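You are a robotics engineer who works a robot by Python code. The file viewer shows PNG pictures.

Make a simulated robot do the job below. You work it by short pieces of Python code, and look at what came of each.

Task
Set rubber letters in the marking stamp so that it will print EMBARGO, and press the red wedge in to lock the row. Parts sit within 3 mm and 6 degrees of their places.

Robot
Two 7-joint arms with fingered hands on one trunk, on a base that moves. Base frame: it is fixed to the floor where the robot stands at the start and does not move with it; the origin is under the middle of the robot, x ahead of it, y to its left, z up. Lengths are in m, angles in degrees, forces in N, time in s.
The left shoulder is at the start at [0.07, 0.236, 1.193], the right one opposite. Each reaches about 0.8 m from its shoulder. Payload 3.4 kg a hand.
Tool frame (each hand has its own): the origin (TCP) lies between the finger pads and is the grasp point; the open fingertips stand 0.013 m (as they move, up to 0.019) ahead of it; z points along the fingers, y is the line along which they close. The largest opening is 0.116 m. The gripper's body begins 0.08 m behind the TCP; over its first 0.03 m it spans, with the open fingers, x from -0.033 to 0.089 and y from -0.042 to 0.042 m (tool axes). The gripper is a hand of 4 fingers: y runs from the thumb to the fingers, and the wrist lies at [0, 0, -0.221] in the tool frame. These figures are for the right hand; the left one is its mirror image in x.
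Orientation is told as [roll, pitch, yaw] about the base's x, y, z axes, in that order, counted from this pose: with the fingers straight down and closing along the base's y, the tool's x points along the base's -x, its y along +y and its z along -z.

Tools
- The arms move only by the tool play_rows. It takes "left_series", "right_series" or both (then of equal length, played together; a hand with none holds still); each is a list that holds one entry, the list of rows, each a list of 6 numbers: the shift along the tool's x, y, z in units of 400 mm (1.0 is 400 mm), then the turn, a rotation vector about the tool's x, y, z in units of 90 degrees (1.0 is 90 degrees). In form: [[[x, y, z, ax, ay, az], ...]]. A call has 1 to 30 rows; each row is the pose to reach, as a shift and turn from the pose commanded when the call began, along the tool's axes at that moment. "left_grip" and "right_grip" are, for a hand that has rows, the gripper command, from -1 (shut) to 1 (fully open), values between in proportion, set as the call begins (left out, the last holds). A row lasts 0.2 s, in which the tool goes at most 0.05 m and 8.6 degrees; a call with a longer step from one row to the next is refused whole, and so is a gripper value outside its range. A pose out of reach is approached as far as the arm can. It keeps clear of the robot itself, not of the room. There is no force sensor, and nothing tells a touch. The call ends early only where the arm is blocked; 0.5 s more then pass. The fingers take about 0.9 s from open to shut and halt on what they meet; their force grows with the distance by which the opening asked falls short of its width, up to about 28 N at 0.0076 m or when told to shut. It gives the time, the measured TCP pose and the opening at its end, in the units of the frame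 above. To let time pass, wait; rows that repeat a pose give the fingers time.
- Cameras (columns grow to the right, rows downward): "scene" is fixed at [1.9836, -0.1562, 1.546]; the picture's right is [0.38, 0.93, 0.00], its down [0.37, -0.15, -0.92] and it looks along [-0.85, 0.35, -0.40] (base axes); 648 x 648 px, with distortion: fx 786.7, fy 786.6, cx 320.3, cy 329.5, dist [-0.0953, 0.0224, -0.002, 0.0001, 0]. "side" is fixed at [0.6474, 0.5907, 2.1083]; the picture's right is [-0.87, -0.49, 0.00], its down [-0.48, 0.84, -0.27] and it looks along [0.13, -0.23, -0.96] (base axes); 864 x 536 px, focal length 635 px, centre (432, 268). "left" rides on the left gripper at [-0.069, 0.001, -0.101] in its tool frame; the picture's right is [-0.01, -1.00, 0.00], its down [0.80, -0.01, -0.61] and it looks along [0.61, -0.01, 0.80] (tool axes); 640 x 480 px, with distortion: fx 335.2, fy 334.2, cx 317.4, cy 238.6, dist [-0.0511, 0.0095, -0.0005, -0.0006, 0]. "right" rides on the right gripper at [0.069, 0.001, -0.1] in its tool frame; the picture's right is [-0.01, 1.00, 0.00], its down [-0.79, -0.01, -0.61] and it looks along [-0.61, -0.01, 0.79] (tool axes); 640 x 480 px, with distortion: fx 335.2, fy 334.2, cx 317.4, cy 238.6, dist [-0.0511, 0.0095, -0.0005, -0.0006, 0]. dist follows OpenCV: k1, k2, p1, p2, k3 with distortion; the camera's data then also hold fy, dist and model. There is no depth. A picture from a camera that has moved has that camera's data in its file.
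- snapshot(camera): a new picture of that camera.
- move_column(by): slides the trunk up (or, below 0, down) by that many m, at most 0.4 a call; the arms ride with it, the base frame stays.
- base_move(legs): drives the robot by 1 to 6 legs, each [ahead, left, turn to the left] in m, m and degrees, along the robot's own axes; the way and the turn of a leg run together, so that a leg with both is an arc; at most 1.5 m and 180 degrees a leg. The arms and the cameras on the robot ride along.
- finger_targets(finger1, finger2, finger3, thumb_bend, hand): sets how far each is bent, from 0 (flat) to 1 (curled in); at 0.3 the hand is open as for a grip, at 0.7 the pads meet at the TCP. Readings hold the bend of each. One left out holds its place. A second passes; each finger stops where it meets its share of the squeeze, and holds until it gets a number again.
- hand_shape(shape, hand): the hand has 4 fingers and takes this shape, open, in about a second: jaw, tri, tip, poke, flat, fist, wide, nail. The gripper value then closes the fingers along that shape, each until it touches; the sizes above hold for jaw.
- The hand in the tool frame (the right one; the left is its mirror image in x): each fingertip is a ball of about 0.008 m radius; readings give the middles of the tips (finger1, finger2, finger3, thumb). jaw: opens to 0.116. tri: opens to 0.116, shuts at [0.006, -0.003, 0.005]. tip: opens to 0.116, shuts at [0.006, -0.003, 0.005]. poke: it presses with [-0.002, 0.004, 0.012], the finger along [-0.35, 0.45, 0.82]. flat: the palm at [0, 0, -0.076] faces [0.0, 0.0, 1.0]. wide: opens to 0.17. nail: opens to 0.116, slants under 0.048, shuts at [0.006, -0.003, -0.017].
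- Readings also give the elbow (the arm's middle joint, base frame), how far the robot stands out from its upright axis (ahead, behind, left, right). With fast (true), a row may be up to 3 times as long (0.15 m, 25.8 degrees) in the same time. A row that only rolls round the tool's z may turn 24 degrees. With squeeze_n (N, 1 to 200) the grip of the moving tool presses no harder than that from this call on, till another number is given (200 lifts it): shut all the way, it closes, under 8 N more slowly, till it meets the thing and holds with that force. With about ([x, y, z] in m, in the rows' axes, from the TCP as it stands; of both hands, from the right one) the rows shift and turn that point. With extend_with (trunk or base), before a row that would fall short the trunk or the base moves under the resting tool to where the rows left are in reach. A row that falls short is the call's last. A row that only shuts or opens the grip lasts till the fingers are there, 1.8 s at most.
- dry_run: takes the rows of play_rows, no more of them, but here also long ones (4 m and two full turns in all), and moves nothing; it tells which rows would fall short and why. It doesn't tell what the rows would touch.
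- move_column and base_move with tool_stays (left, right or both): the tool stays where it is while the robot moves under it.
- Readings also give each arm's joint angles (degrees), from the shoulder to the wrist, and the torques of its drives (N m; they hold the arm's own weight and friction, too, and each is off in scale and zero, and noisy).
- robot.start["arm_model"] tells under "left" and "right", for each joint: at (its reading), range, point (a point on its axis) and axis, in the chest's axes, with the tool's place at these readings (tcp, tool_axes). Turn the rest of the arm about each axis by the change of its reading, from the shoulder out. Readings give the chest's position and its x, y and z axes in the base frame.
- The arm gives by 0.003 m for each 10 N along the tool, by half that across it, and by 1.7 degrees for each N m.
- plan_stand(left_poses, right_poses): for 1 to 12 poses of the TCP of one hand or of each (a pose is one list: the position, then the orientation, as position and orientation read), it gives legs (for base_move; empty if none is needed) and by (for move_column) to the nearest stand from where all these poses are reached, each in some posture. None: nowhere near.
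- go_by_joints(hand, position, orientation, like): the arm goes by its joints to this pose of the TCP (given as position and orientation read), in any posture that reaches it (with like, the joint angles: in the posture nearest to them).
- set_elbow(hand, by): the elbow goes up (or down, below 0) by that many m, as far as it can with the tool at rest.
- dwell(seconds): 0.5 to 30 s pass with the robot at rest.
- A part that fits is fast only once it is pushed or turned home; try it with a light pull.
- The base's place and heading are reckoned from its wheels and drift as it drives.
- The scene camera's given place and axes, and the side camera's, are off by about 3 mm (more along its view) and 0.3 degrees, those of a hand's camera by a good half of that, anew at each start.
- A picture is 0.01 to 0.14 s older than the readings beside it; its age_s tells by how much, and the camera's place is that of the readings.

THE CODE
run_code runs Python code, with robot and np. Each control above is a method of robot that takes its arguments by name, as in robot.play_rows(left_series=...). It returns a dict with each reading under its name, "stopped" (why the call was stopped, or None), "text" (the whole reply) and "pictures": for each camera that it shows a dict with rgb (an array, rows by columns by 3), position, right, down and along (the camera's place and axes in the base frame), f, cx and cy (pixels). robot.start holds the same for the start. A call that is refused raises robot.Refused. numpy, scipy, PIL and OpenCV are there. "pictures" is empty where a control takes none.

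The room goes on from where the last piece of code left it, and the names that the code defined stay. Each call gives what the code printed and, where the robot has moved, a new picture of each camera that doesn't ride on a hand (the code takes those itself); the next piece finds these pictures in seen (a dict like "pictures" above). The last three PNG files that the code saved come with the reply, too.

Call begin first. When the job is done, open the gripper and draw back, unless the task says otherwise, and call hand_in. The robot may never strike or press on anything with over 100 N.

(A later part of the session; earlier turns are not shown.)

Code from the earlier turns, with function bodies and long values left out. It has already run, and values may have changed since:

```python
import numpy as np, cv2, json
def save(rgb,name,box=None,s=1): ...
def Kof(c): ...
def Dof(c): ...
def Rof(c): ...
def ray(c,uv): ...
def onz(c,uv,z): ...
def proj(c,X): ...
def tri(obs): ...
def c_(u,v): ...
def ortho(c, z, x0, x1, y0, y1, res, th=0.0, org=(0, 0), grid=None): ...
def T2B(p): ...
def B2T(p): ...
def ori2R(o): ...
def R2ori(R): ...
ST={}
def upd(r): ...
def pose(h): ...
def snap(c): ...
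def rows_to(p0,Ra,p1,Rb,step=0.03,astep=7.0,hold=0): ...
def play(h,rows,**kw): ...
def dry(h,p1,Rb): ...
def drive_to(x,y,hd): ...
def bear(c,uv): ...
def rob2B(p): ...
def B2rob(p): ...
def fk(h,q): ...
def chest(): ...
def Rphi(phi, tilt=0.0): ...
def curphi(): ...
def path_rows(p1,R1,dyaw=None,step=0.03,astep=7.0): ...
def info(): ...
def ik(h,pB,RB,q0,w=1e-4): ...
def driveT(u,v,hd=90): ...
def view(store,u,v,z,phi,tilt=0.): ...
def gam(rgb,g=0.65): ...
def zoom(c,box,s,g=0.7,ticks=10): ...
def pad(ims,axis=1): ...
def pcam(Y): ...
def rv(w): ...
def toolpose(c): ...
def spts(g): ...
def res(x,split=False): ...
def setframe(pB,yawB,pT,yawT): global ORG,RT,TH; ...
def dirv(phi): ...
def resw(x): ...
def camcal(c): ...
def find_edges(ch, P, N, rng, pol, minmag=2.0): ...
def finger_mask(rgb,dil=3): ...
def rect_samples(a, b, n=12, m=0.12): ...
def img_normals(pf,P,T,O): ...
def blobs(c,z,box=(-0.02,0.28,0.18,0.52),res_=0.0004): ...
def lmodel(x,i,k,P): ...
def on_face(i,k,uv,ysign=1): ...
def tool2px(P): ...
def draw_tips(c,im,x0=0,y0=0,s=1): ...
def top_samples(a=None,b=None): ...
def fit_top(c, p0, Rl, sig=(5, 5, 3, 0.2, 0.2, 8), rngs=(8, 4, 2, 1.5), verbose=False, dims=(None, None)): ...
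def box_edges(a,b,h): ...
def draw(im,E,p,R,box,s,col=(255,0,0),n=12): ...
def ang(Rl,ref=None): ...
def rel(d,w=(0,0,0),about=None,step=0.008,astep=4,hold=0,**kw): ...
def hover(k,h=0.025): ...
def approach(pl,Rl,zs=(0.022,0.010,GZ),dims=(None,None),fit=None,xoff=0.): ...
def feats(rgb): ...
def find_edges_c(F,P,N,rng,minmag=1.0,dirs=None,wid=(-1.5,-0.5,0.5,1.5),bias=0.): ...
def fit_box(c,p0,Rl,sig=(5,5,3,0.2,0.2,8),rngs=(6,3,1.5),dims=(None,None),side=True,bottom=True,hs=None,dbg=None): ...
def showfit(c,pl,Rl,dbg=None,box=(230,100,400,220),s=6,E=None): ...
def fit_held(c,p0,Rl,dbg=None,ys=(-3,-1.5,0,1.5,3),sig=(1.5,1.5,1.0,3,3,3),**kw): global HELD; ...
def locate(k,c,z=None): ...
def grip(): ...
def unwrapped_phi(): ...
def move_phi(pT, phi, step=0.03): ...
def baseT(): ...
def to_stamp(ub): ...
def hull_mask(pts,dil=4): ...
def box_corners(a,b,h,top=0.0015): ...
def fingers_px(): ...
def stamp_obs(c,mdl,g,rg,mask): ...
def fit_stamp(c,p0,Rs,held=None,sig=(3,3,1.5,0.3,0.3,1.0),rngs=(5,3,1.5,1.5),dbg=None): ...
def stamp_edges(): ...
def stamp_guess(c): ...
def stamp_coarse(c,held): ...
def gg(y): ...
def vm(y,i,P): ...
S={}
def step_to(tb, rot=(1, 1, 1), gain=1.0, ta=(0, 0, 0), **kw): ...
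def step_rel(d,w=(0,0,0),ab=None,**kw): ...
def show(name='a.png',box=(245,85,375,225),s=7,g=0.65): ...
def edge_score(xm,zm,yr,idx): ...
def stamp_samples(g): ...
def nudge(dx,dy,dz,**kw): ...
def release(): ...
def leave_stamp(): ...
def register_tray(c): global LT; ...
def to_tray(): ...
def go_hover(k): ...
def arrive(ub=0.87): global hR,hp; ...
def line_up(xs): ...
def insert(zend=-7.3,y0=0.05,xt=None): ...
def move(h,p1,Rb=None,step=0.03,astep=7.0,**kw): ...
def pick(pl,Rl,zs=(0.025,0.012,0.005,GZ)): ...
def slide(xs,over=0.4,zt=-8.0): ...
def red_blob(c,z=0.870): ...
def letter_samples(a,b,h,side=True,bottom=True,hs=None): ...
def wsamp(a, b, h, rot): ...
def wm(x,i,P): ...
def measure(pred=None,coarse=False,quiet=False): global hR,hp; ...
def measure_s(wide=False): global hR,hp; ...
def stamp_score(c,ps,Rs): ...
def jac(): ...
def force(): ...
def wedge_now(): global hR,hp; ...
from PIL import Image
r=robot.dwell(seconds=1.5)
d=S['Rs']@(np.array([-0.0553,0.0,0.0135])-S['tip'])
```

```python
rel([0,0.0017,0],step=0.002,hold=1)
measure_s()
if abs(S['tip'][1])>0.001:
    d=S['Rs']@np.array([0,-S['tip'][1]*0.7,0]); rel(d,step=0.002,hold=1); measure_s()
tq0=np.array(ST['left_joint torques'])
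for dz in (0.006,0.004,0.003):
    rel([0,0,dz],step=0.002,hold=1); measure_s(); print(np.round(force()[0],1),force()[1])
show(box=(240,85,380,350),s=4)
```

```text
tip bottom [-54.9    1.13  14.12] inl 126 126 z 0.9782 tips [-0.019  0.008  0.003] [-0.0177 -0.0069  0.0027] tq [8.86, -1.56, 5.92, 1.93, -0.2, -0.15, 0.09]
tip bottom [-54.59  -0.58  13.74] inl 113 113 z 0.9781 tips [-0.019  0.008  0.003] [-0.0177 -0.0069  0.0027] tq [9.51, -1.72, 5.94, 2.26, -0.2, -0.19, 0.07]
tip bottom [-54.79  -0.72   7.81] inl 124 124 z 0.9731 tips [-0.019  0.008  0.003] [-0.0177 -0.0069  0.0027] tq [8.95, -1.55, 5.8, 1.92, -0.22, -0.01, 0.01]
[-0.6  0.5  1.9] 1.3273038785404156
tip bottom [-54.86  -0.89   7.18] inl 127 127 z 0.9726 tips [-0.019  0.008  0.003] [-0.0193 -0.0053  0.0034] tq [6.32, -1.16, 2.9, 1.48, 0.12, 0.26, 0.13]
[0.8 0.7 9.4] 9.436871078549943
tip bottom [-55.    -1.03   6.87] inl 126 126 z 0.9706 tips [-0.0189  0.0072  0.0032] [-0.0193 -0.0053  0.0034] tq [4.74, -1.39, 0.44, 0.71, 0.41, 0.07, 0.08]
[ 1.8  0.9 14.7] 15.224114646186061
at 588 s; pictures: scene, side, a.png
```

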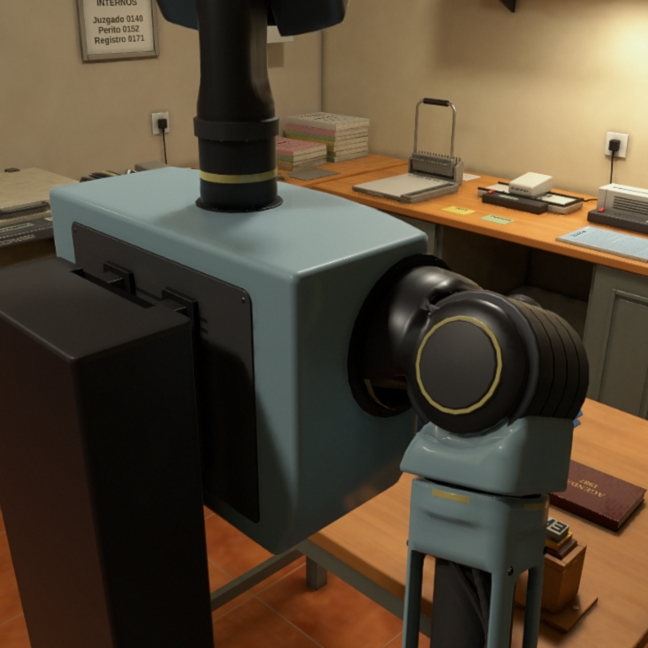

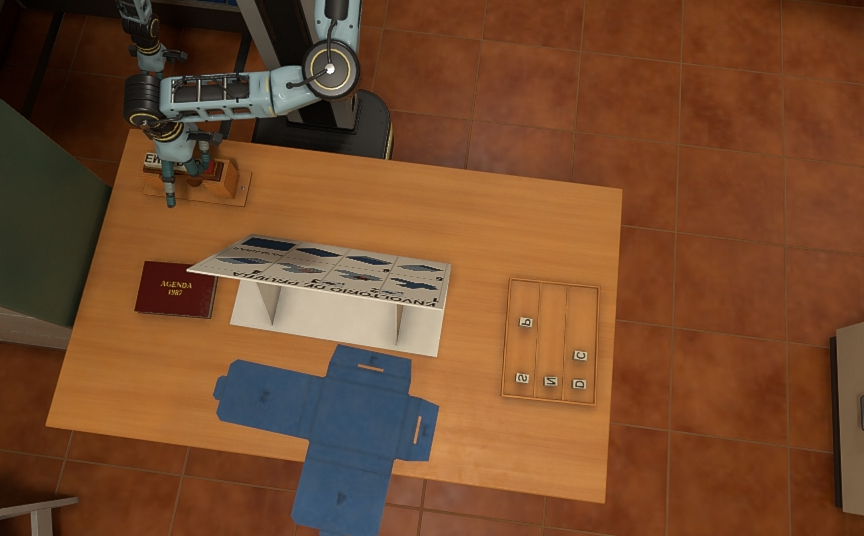

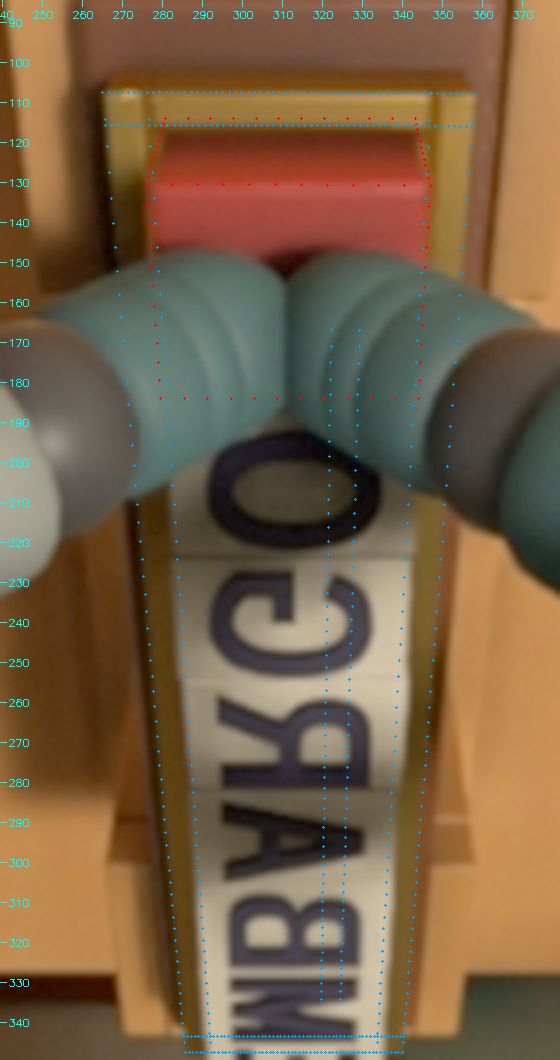

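```python
for dz in (0.003,0.003):
    rel([0,0,dz],step=0.002,hold=2); measure_s(); print(np.round(force()[0],1),force()[1])
r=robot.dwell(seconds=1.0); upd(r)
rel([0,0,-0.018],step=0.003); rel([0,0,-0.012],step=0.006,hold=1)
r=robot.finger_targets(hand='left',finger1=0.55,thumb_bend=0.55); upd(r)
r=robot.dwell(seconds=1.0); upd(r)
measure_s(); wedge_now(); show(box=(240,85,380,350),s=4); info()
```

```text
tip bottom [-55.05  -0.96   6.71] inl 128 128 z 0.9705 tips [-0.0189  0.0072  0.0032] [-0.0193 -0.0053  0.0034] tq [2.26, -0.71, -1.82, 0.04, 0.69, 0.24, 0.14]
[ 2.6  0.8 21.6] 22.5931101438888
tip bottom [-55.02  -1.04   6.22] inl 124 124 z 0.9707 tips [-0.0194  0.0067  0.0021] [-0.0194 -0.0054  0.0019] tq [0.48, 0.03, -3.38, -0.99, 0.57, 0.69, 0.12]
[ 1.3  1.6 28.5] 28.276127850881963
tip bottom [-55.33   1.74  23.69] inl 156 158 z 0.9873 tips [-0.0192  0.0274  0.0048] [-0.0191 -0.0302  0.0043] tq [9.31, -2.1, 5.98, 1.88, -0.17, -0.08, 0.05]
wedge top [-55.77   0.22  10.02] [ 0.15 -1.58  0.87] 68 84
t 595.5 TCP(T) [0.8582 0.1085 0.9873] phi -179.7 ori [-0.1, 0.1, -162.5] q [63.8, 9.0, -81.9, 89.6, 63.9, -93.0, -101.5] elbow(T) [0.5614 0.0211 1.2045] chest z 1.3238
at 596 s; pictures: scene, side, a.png
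```

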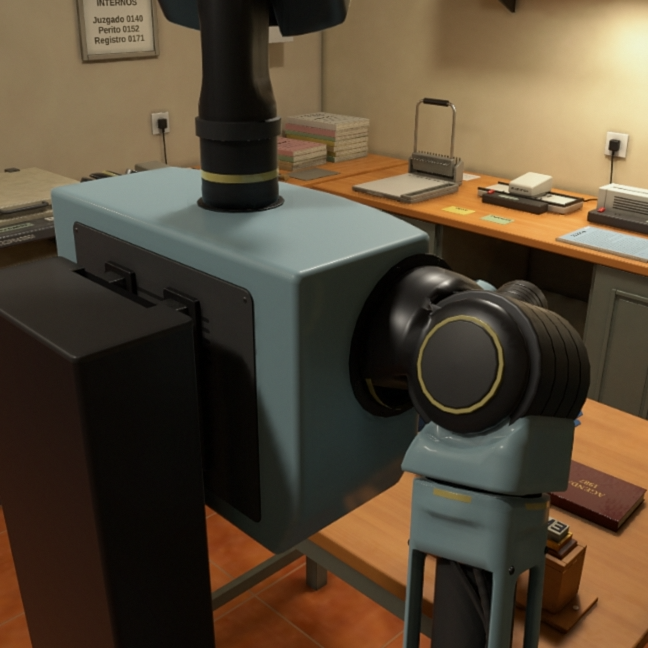

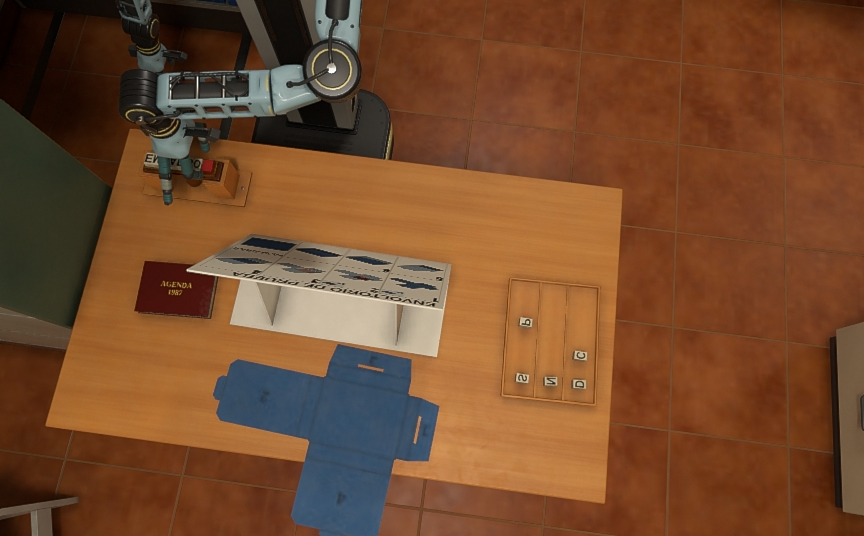

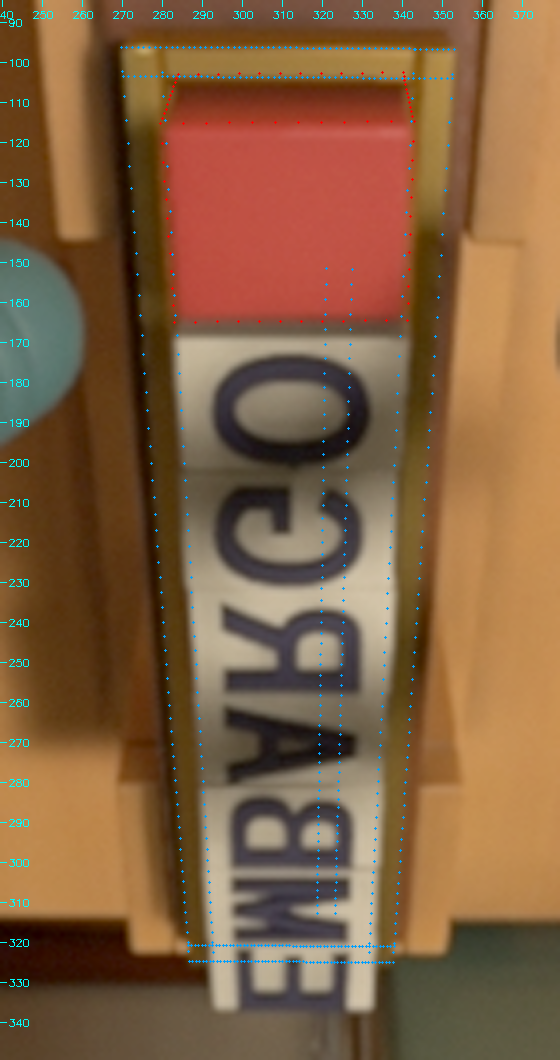

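```python
rel([0,0,-0.05],step=0.015)
b=baseT(); print(b)
move_phi([b[0]-0.06,b[1]+0.36,1.06],-180)
info()
r=robot.hand_shape(shape='jaw',hand='left'); upd(r)
print(r['left_grip_width'], r['stopped'])
c=snap('left')
Image.fromarray(c['rgb']).resize((1280,960),Image.LANCZOS).save('l1.png')
```

```text
[ 0.8151 -0.303  90.1924]
t 598.3 TCP(T) [0.7547 0.057  1.0632] phi 179.8 ori [-0.2, 0.2, -163.0] q [65.6, 32.1, -74.6, 121.0, 72.7, -101.6, -95.8] elbow(T) [ 0.4577 -0.0035  1.2286] chest z 1.3254
0.1155 None
at 599 s; pictures: scene, side, l1.png
```

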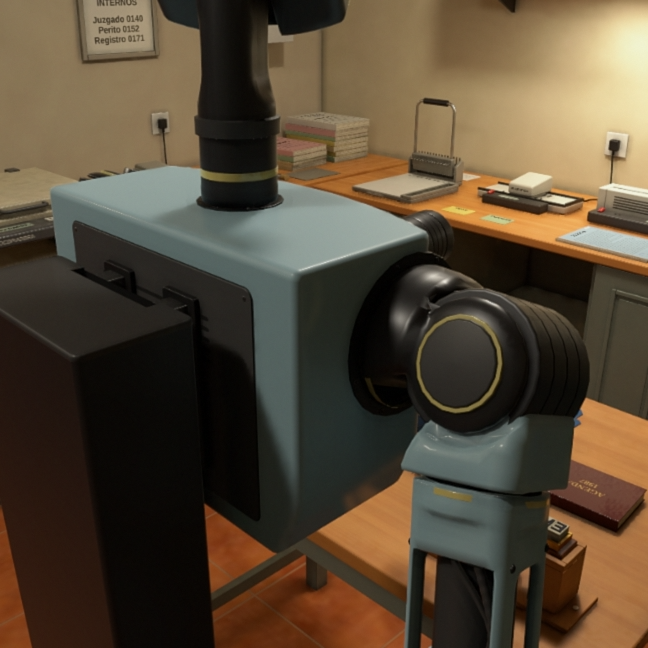

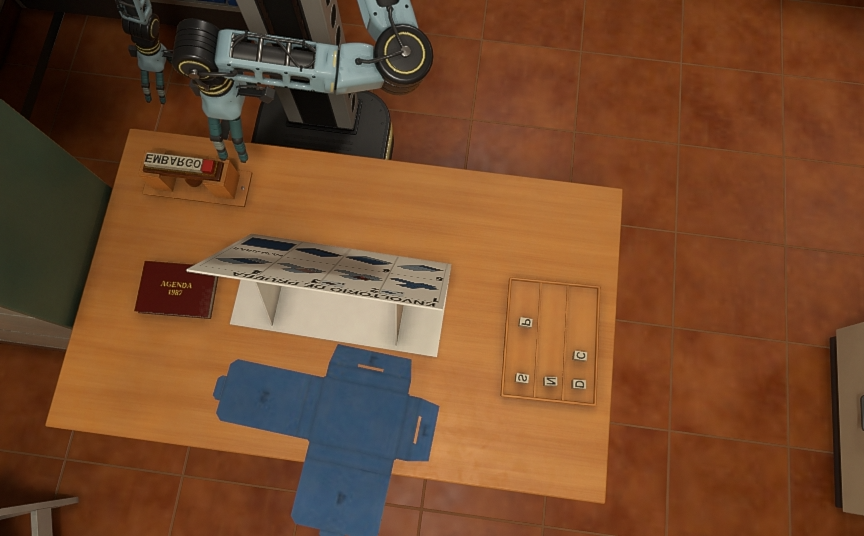

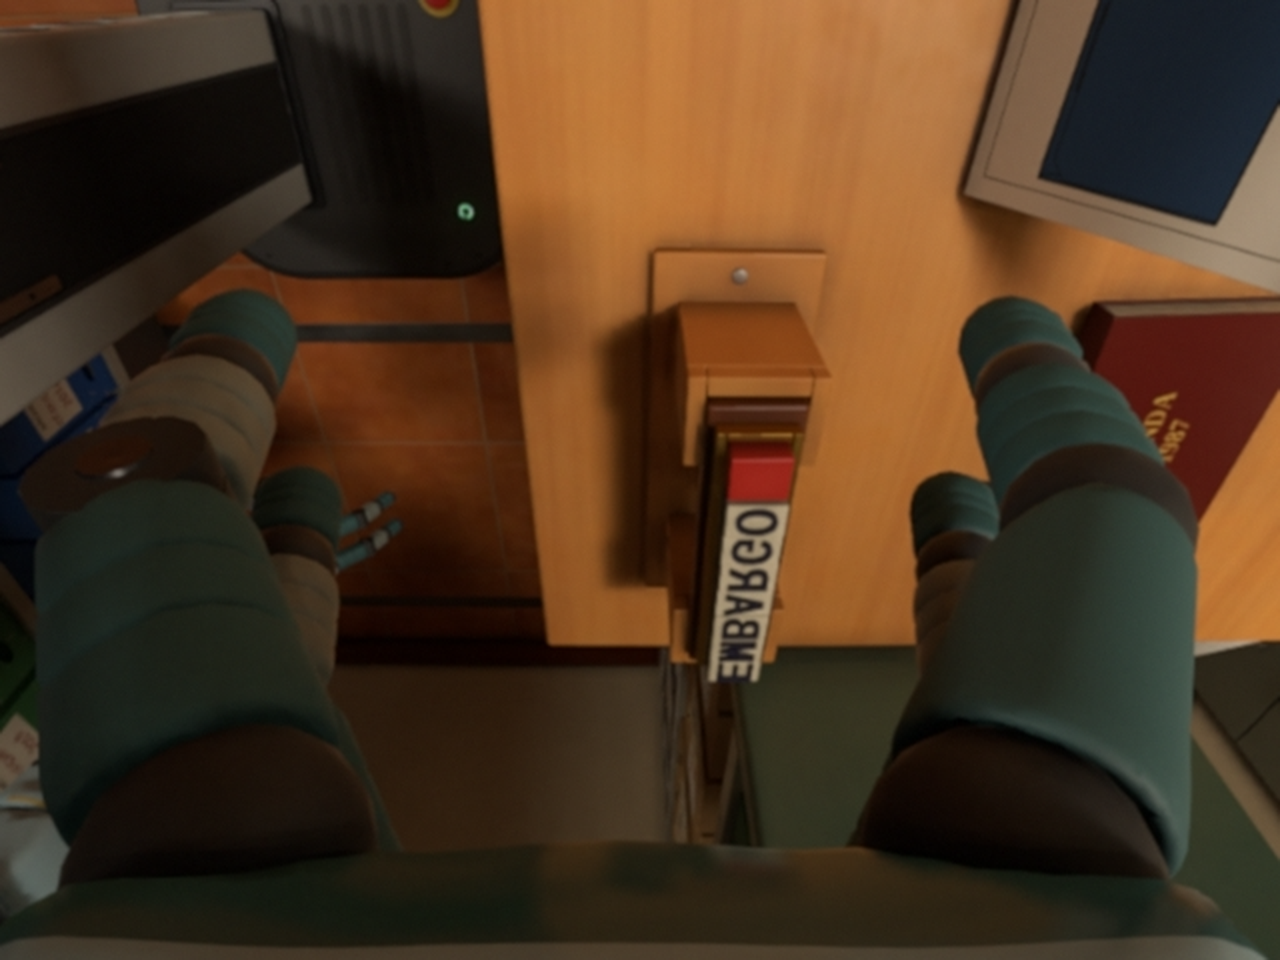

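```python
b=baseT()
driveT(0.45,b[1])
info(); print(baseT())
r=robot.dwell(seconds=2.0); upd(r)
c=snap('scene'); c2=snap('side')
Image.fromarray(c['rgb']).crop((460,470,620,648)).resize((960,1068),Image.LANCZOS).save('l1.png')
Image.fromarray(c2['rgb']).crop((125,135,265,215)).resize((1120,640),Image.LANCZOS).transpose(Image.FLIP_TOP_BOTTOM).save('l2.png')
```

```text
base [1.0825, -0.1575, 106.9] 601.4
t 601.4 TCP(T) [0.3917 0.0598 1.0627] phi 179.8 ori [-0.1, 0.0, -163.0] q [65.7, 31.7, -74.7, 120.6, 73.0, -102.0, -95.7] elbow(T) [0.1016 0.0011 1.2301] chest z 1.3234
[ 0.4567 -0.2917 89.6924]
at 603 s; pictures: scene, side, l1.png, l2.png
```

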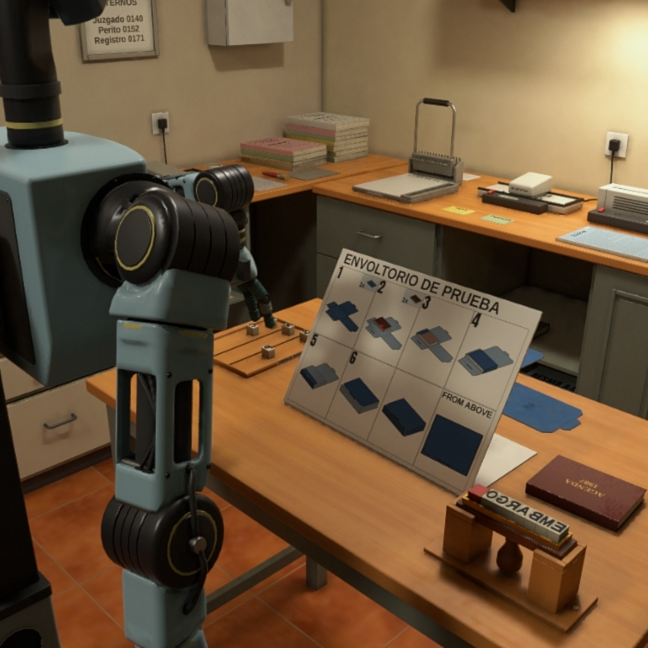

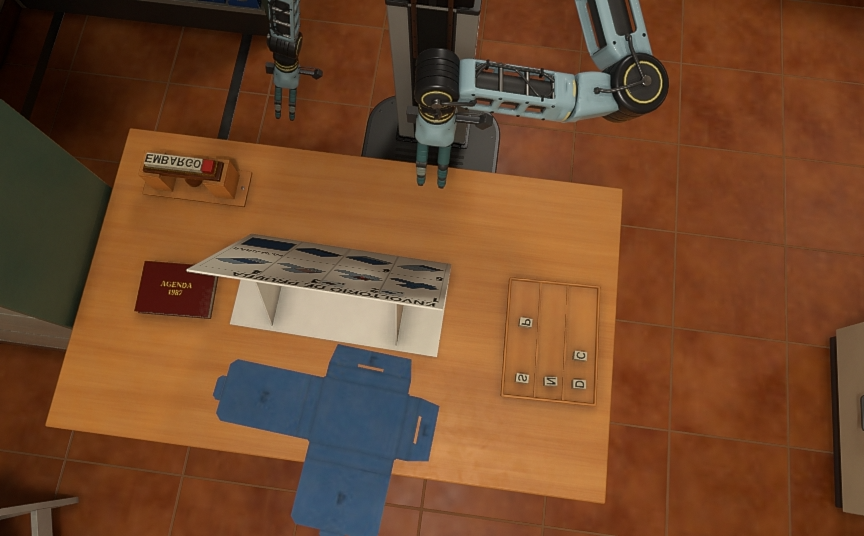

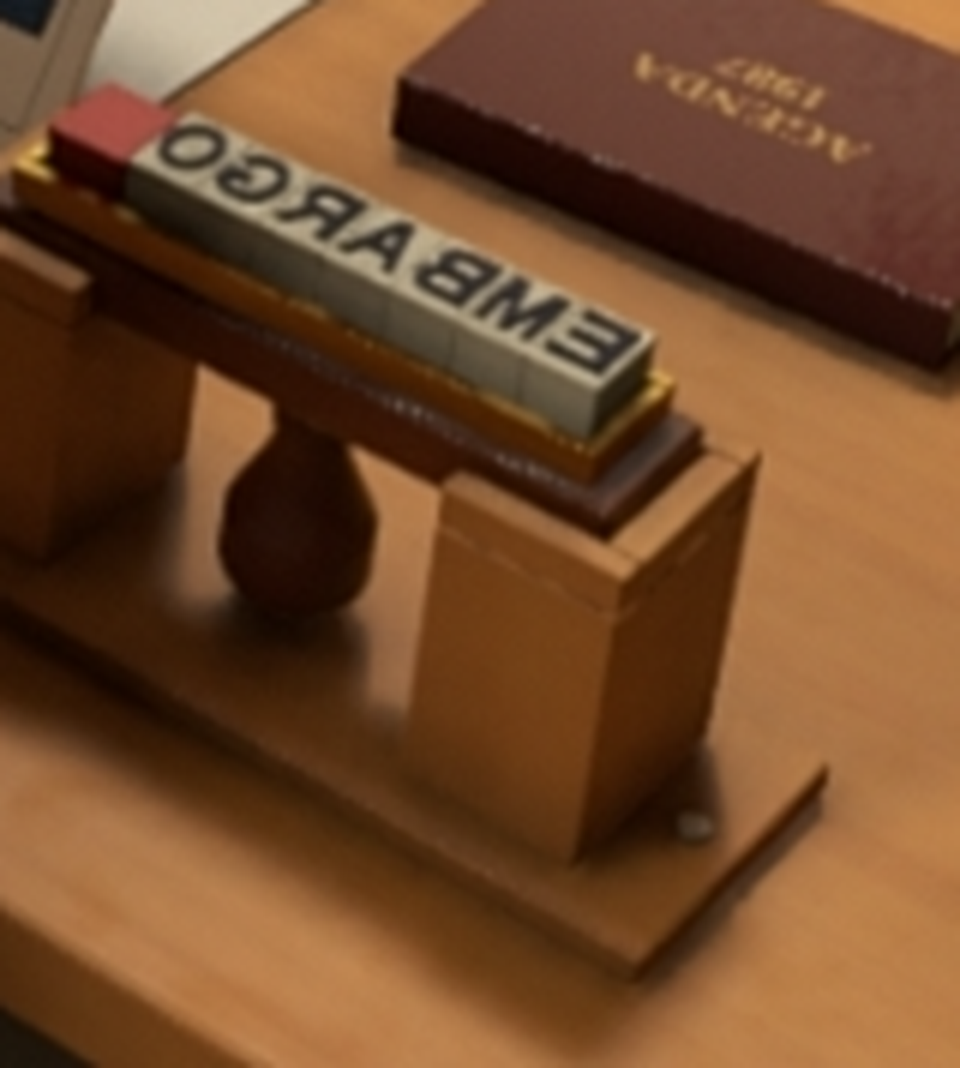

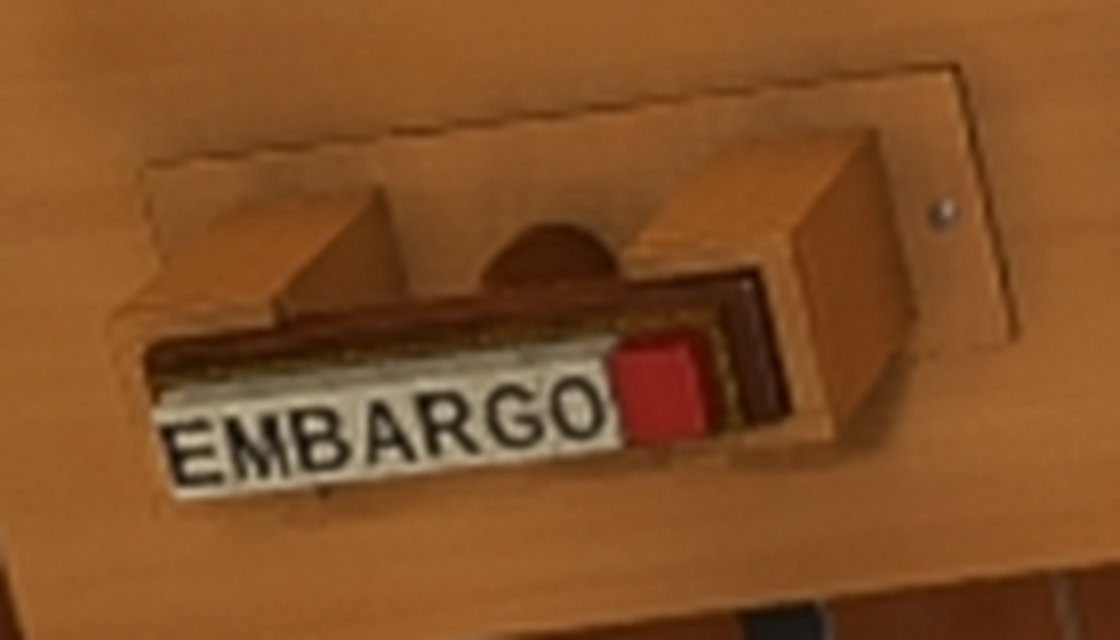

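Request:
hand_in()

```text
Handed in.
```

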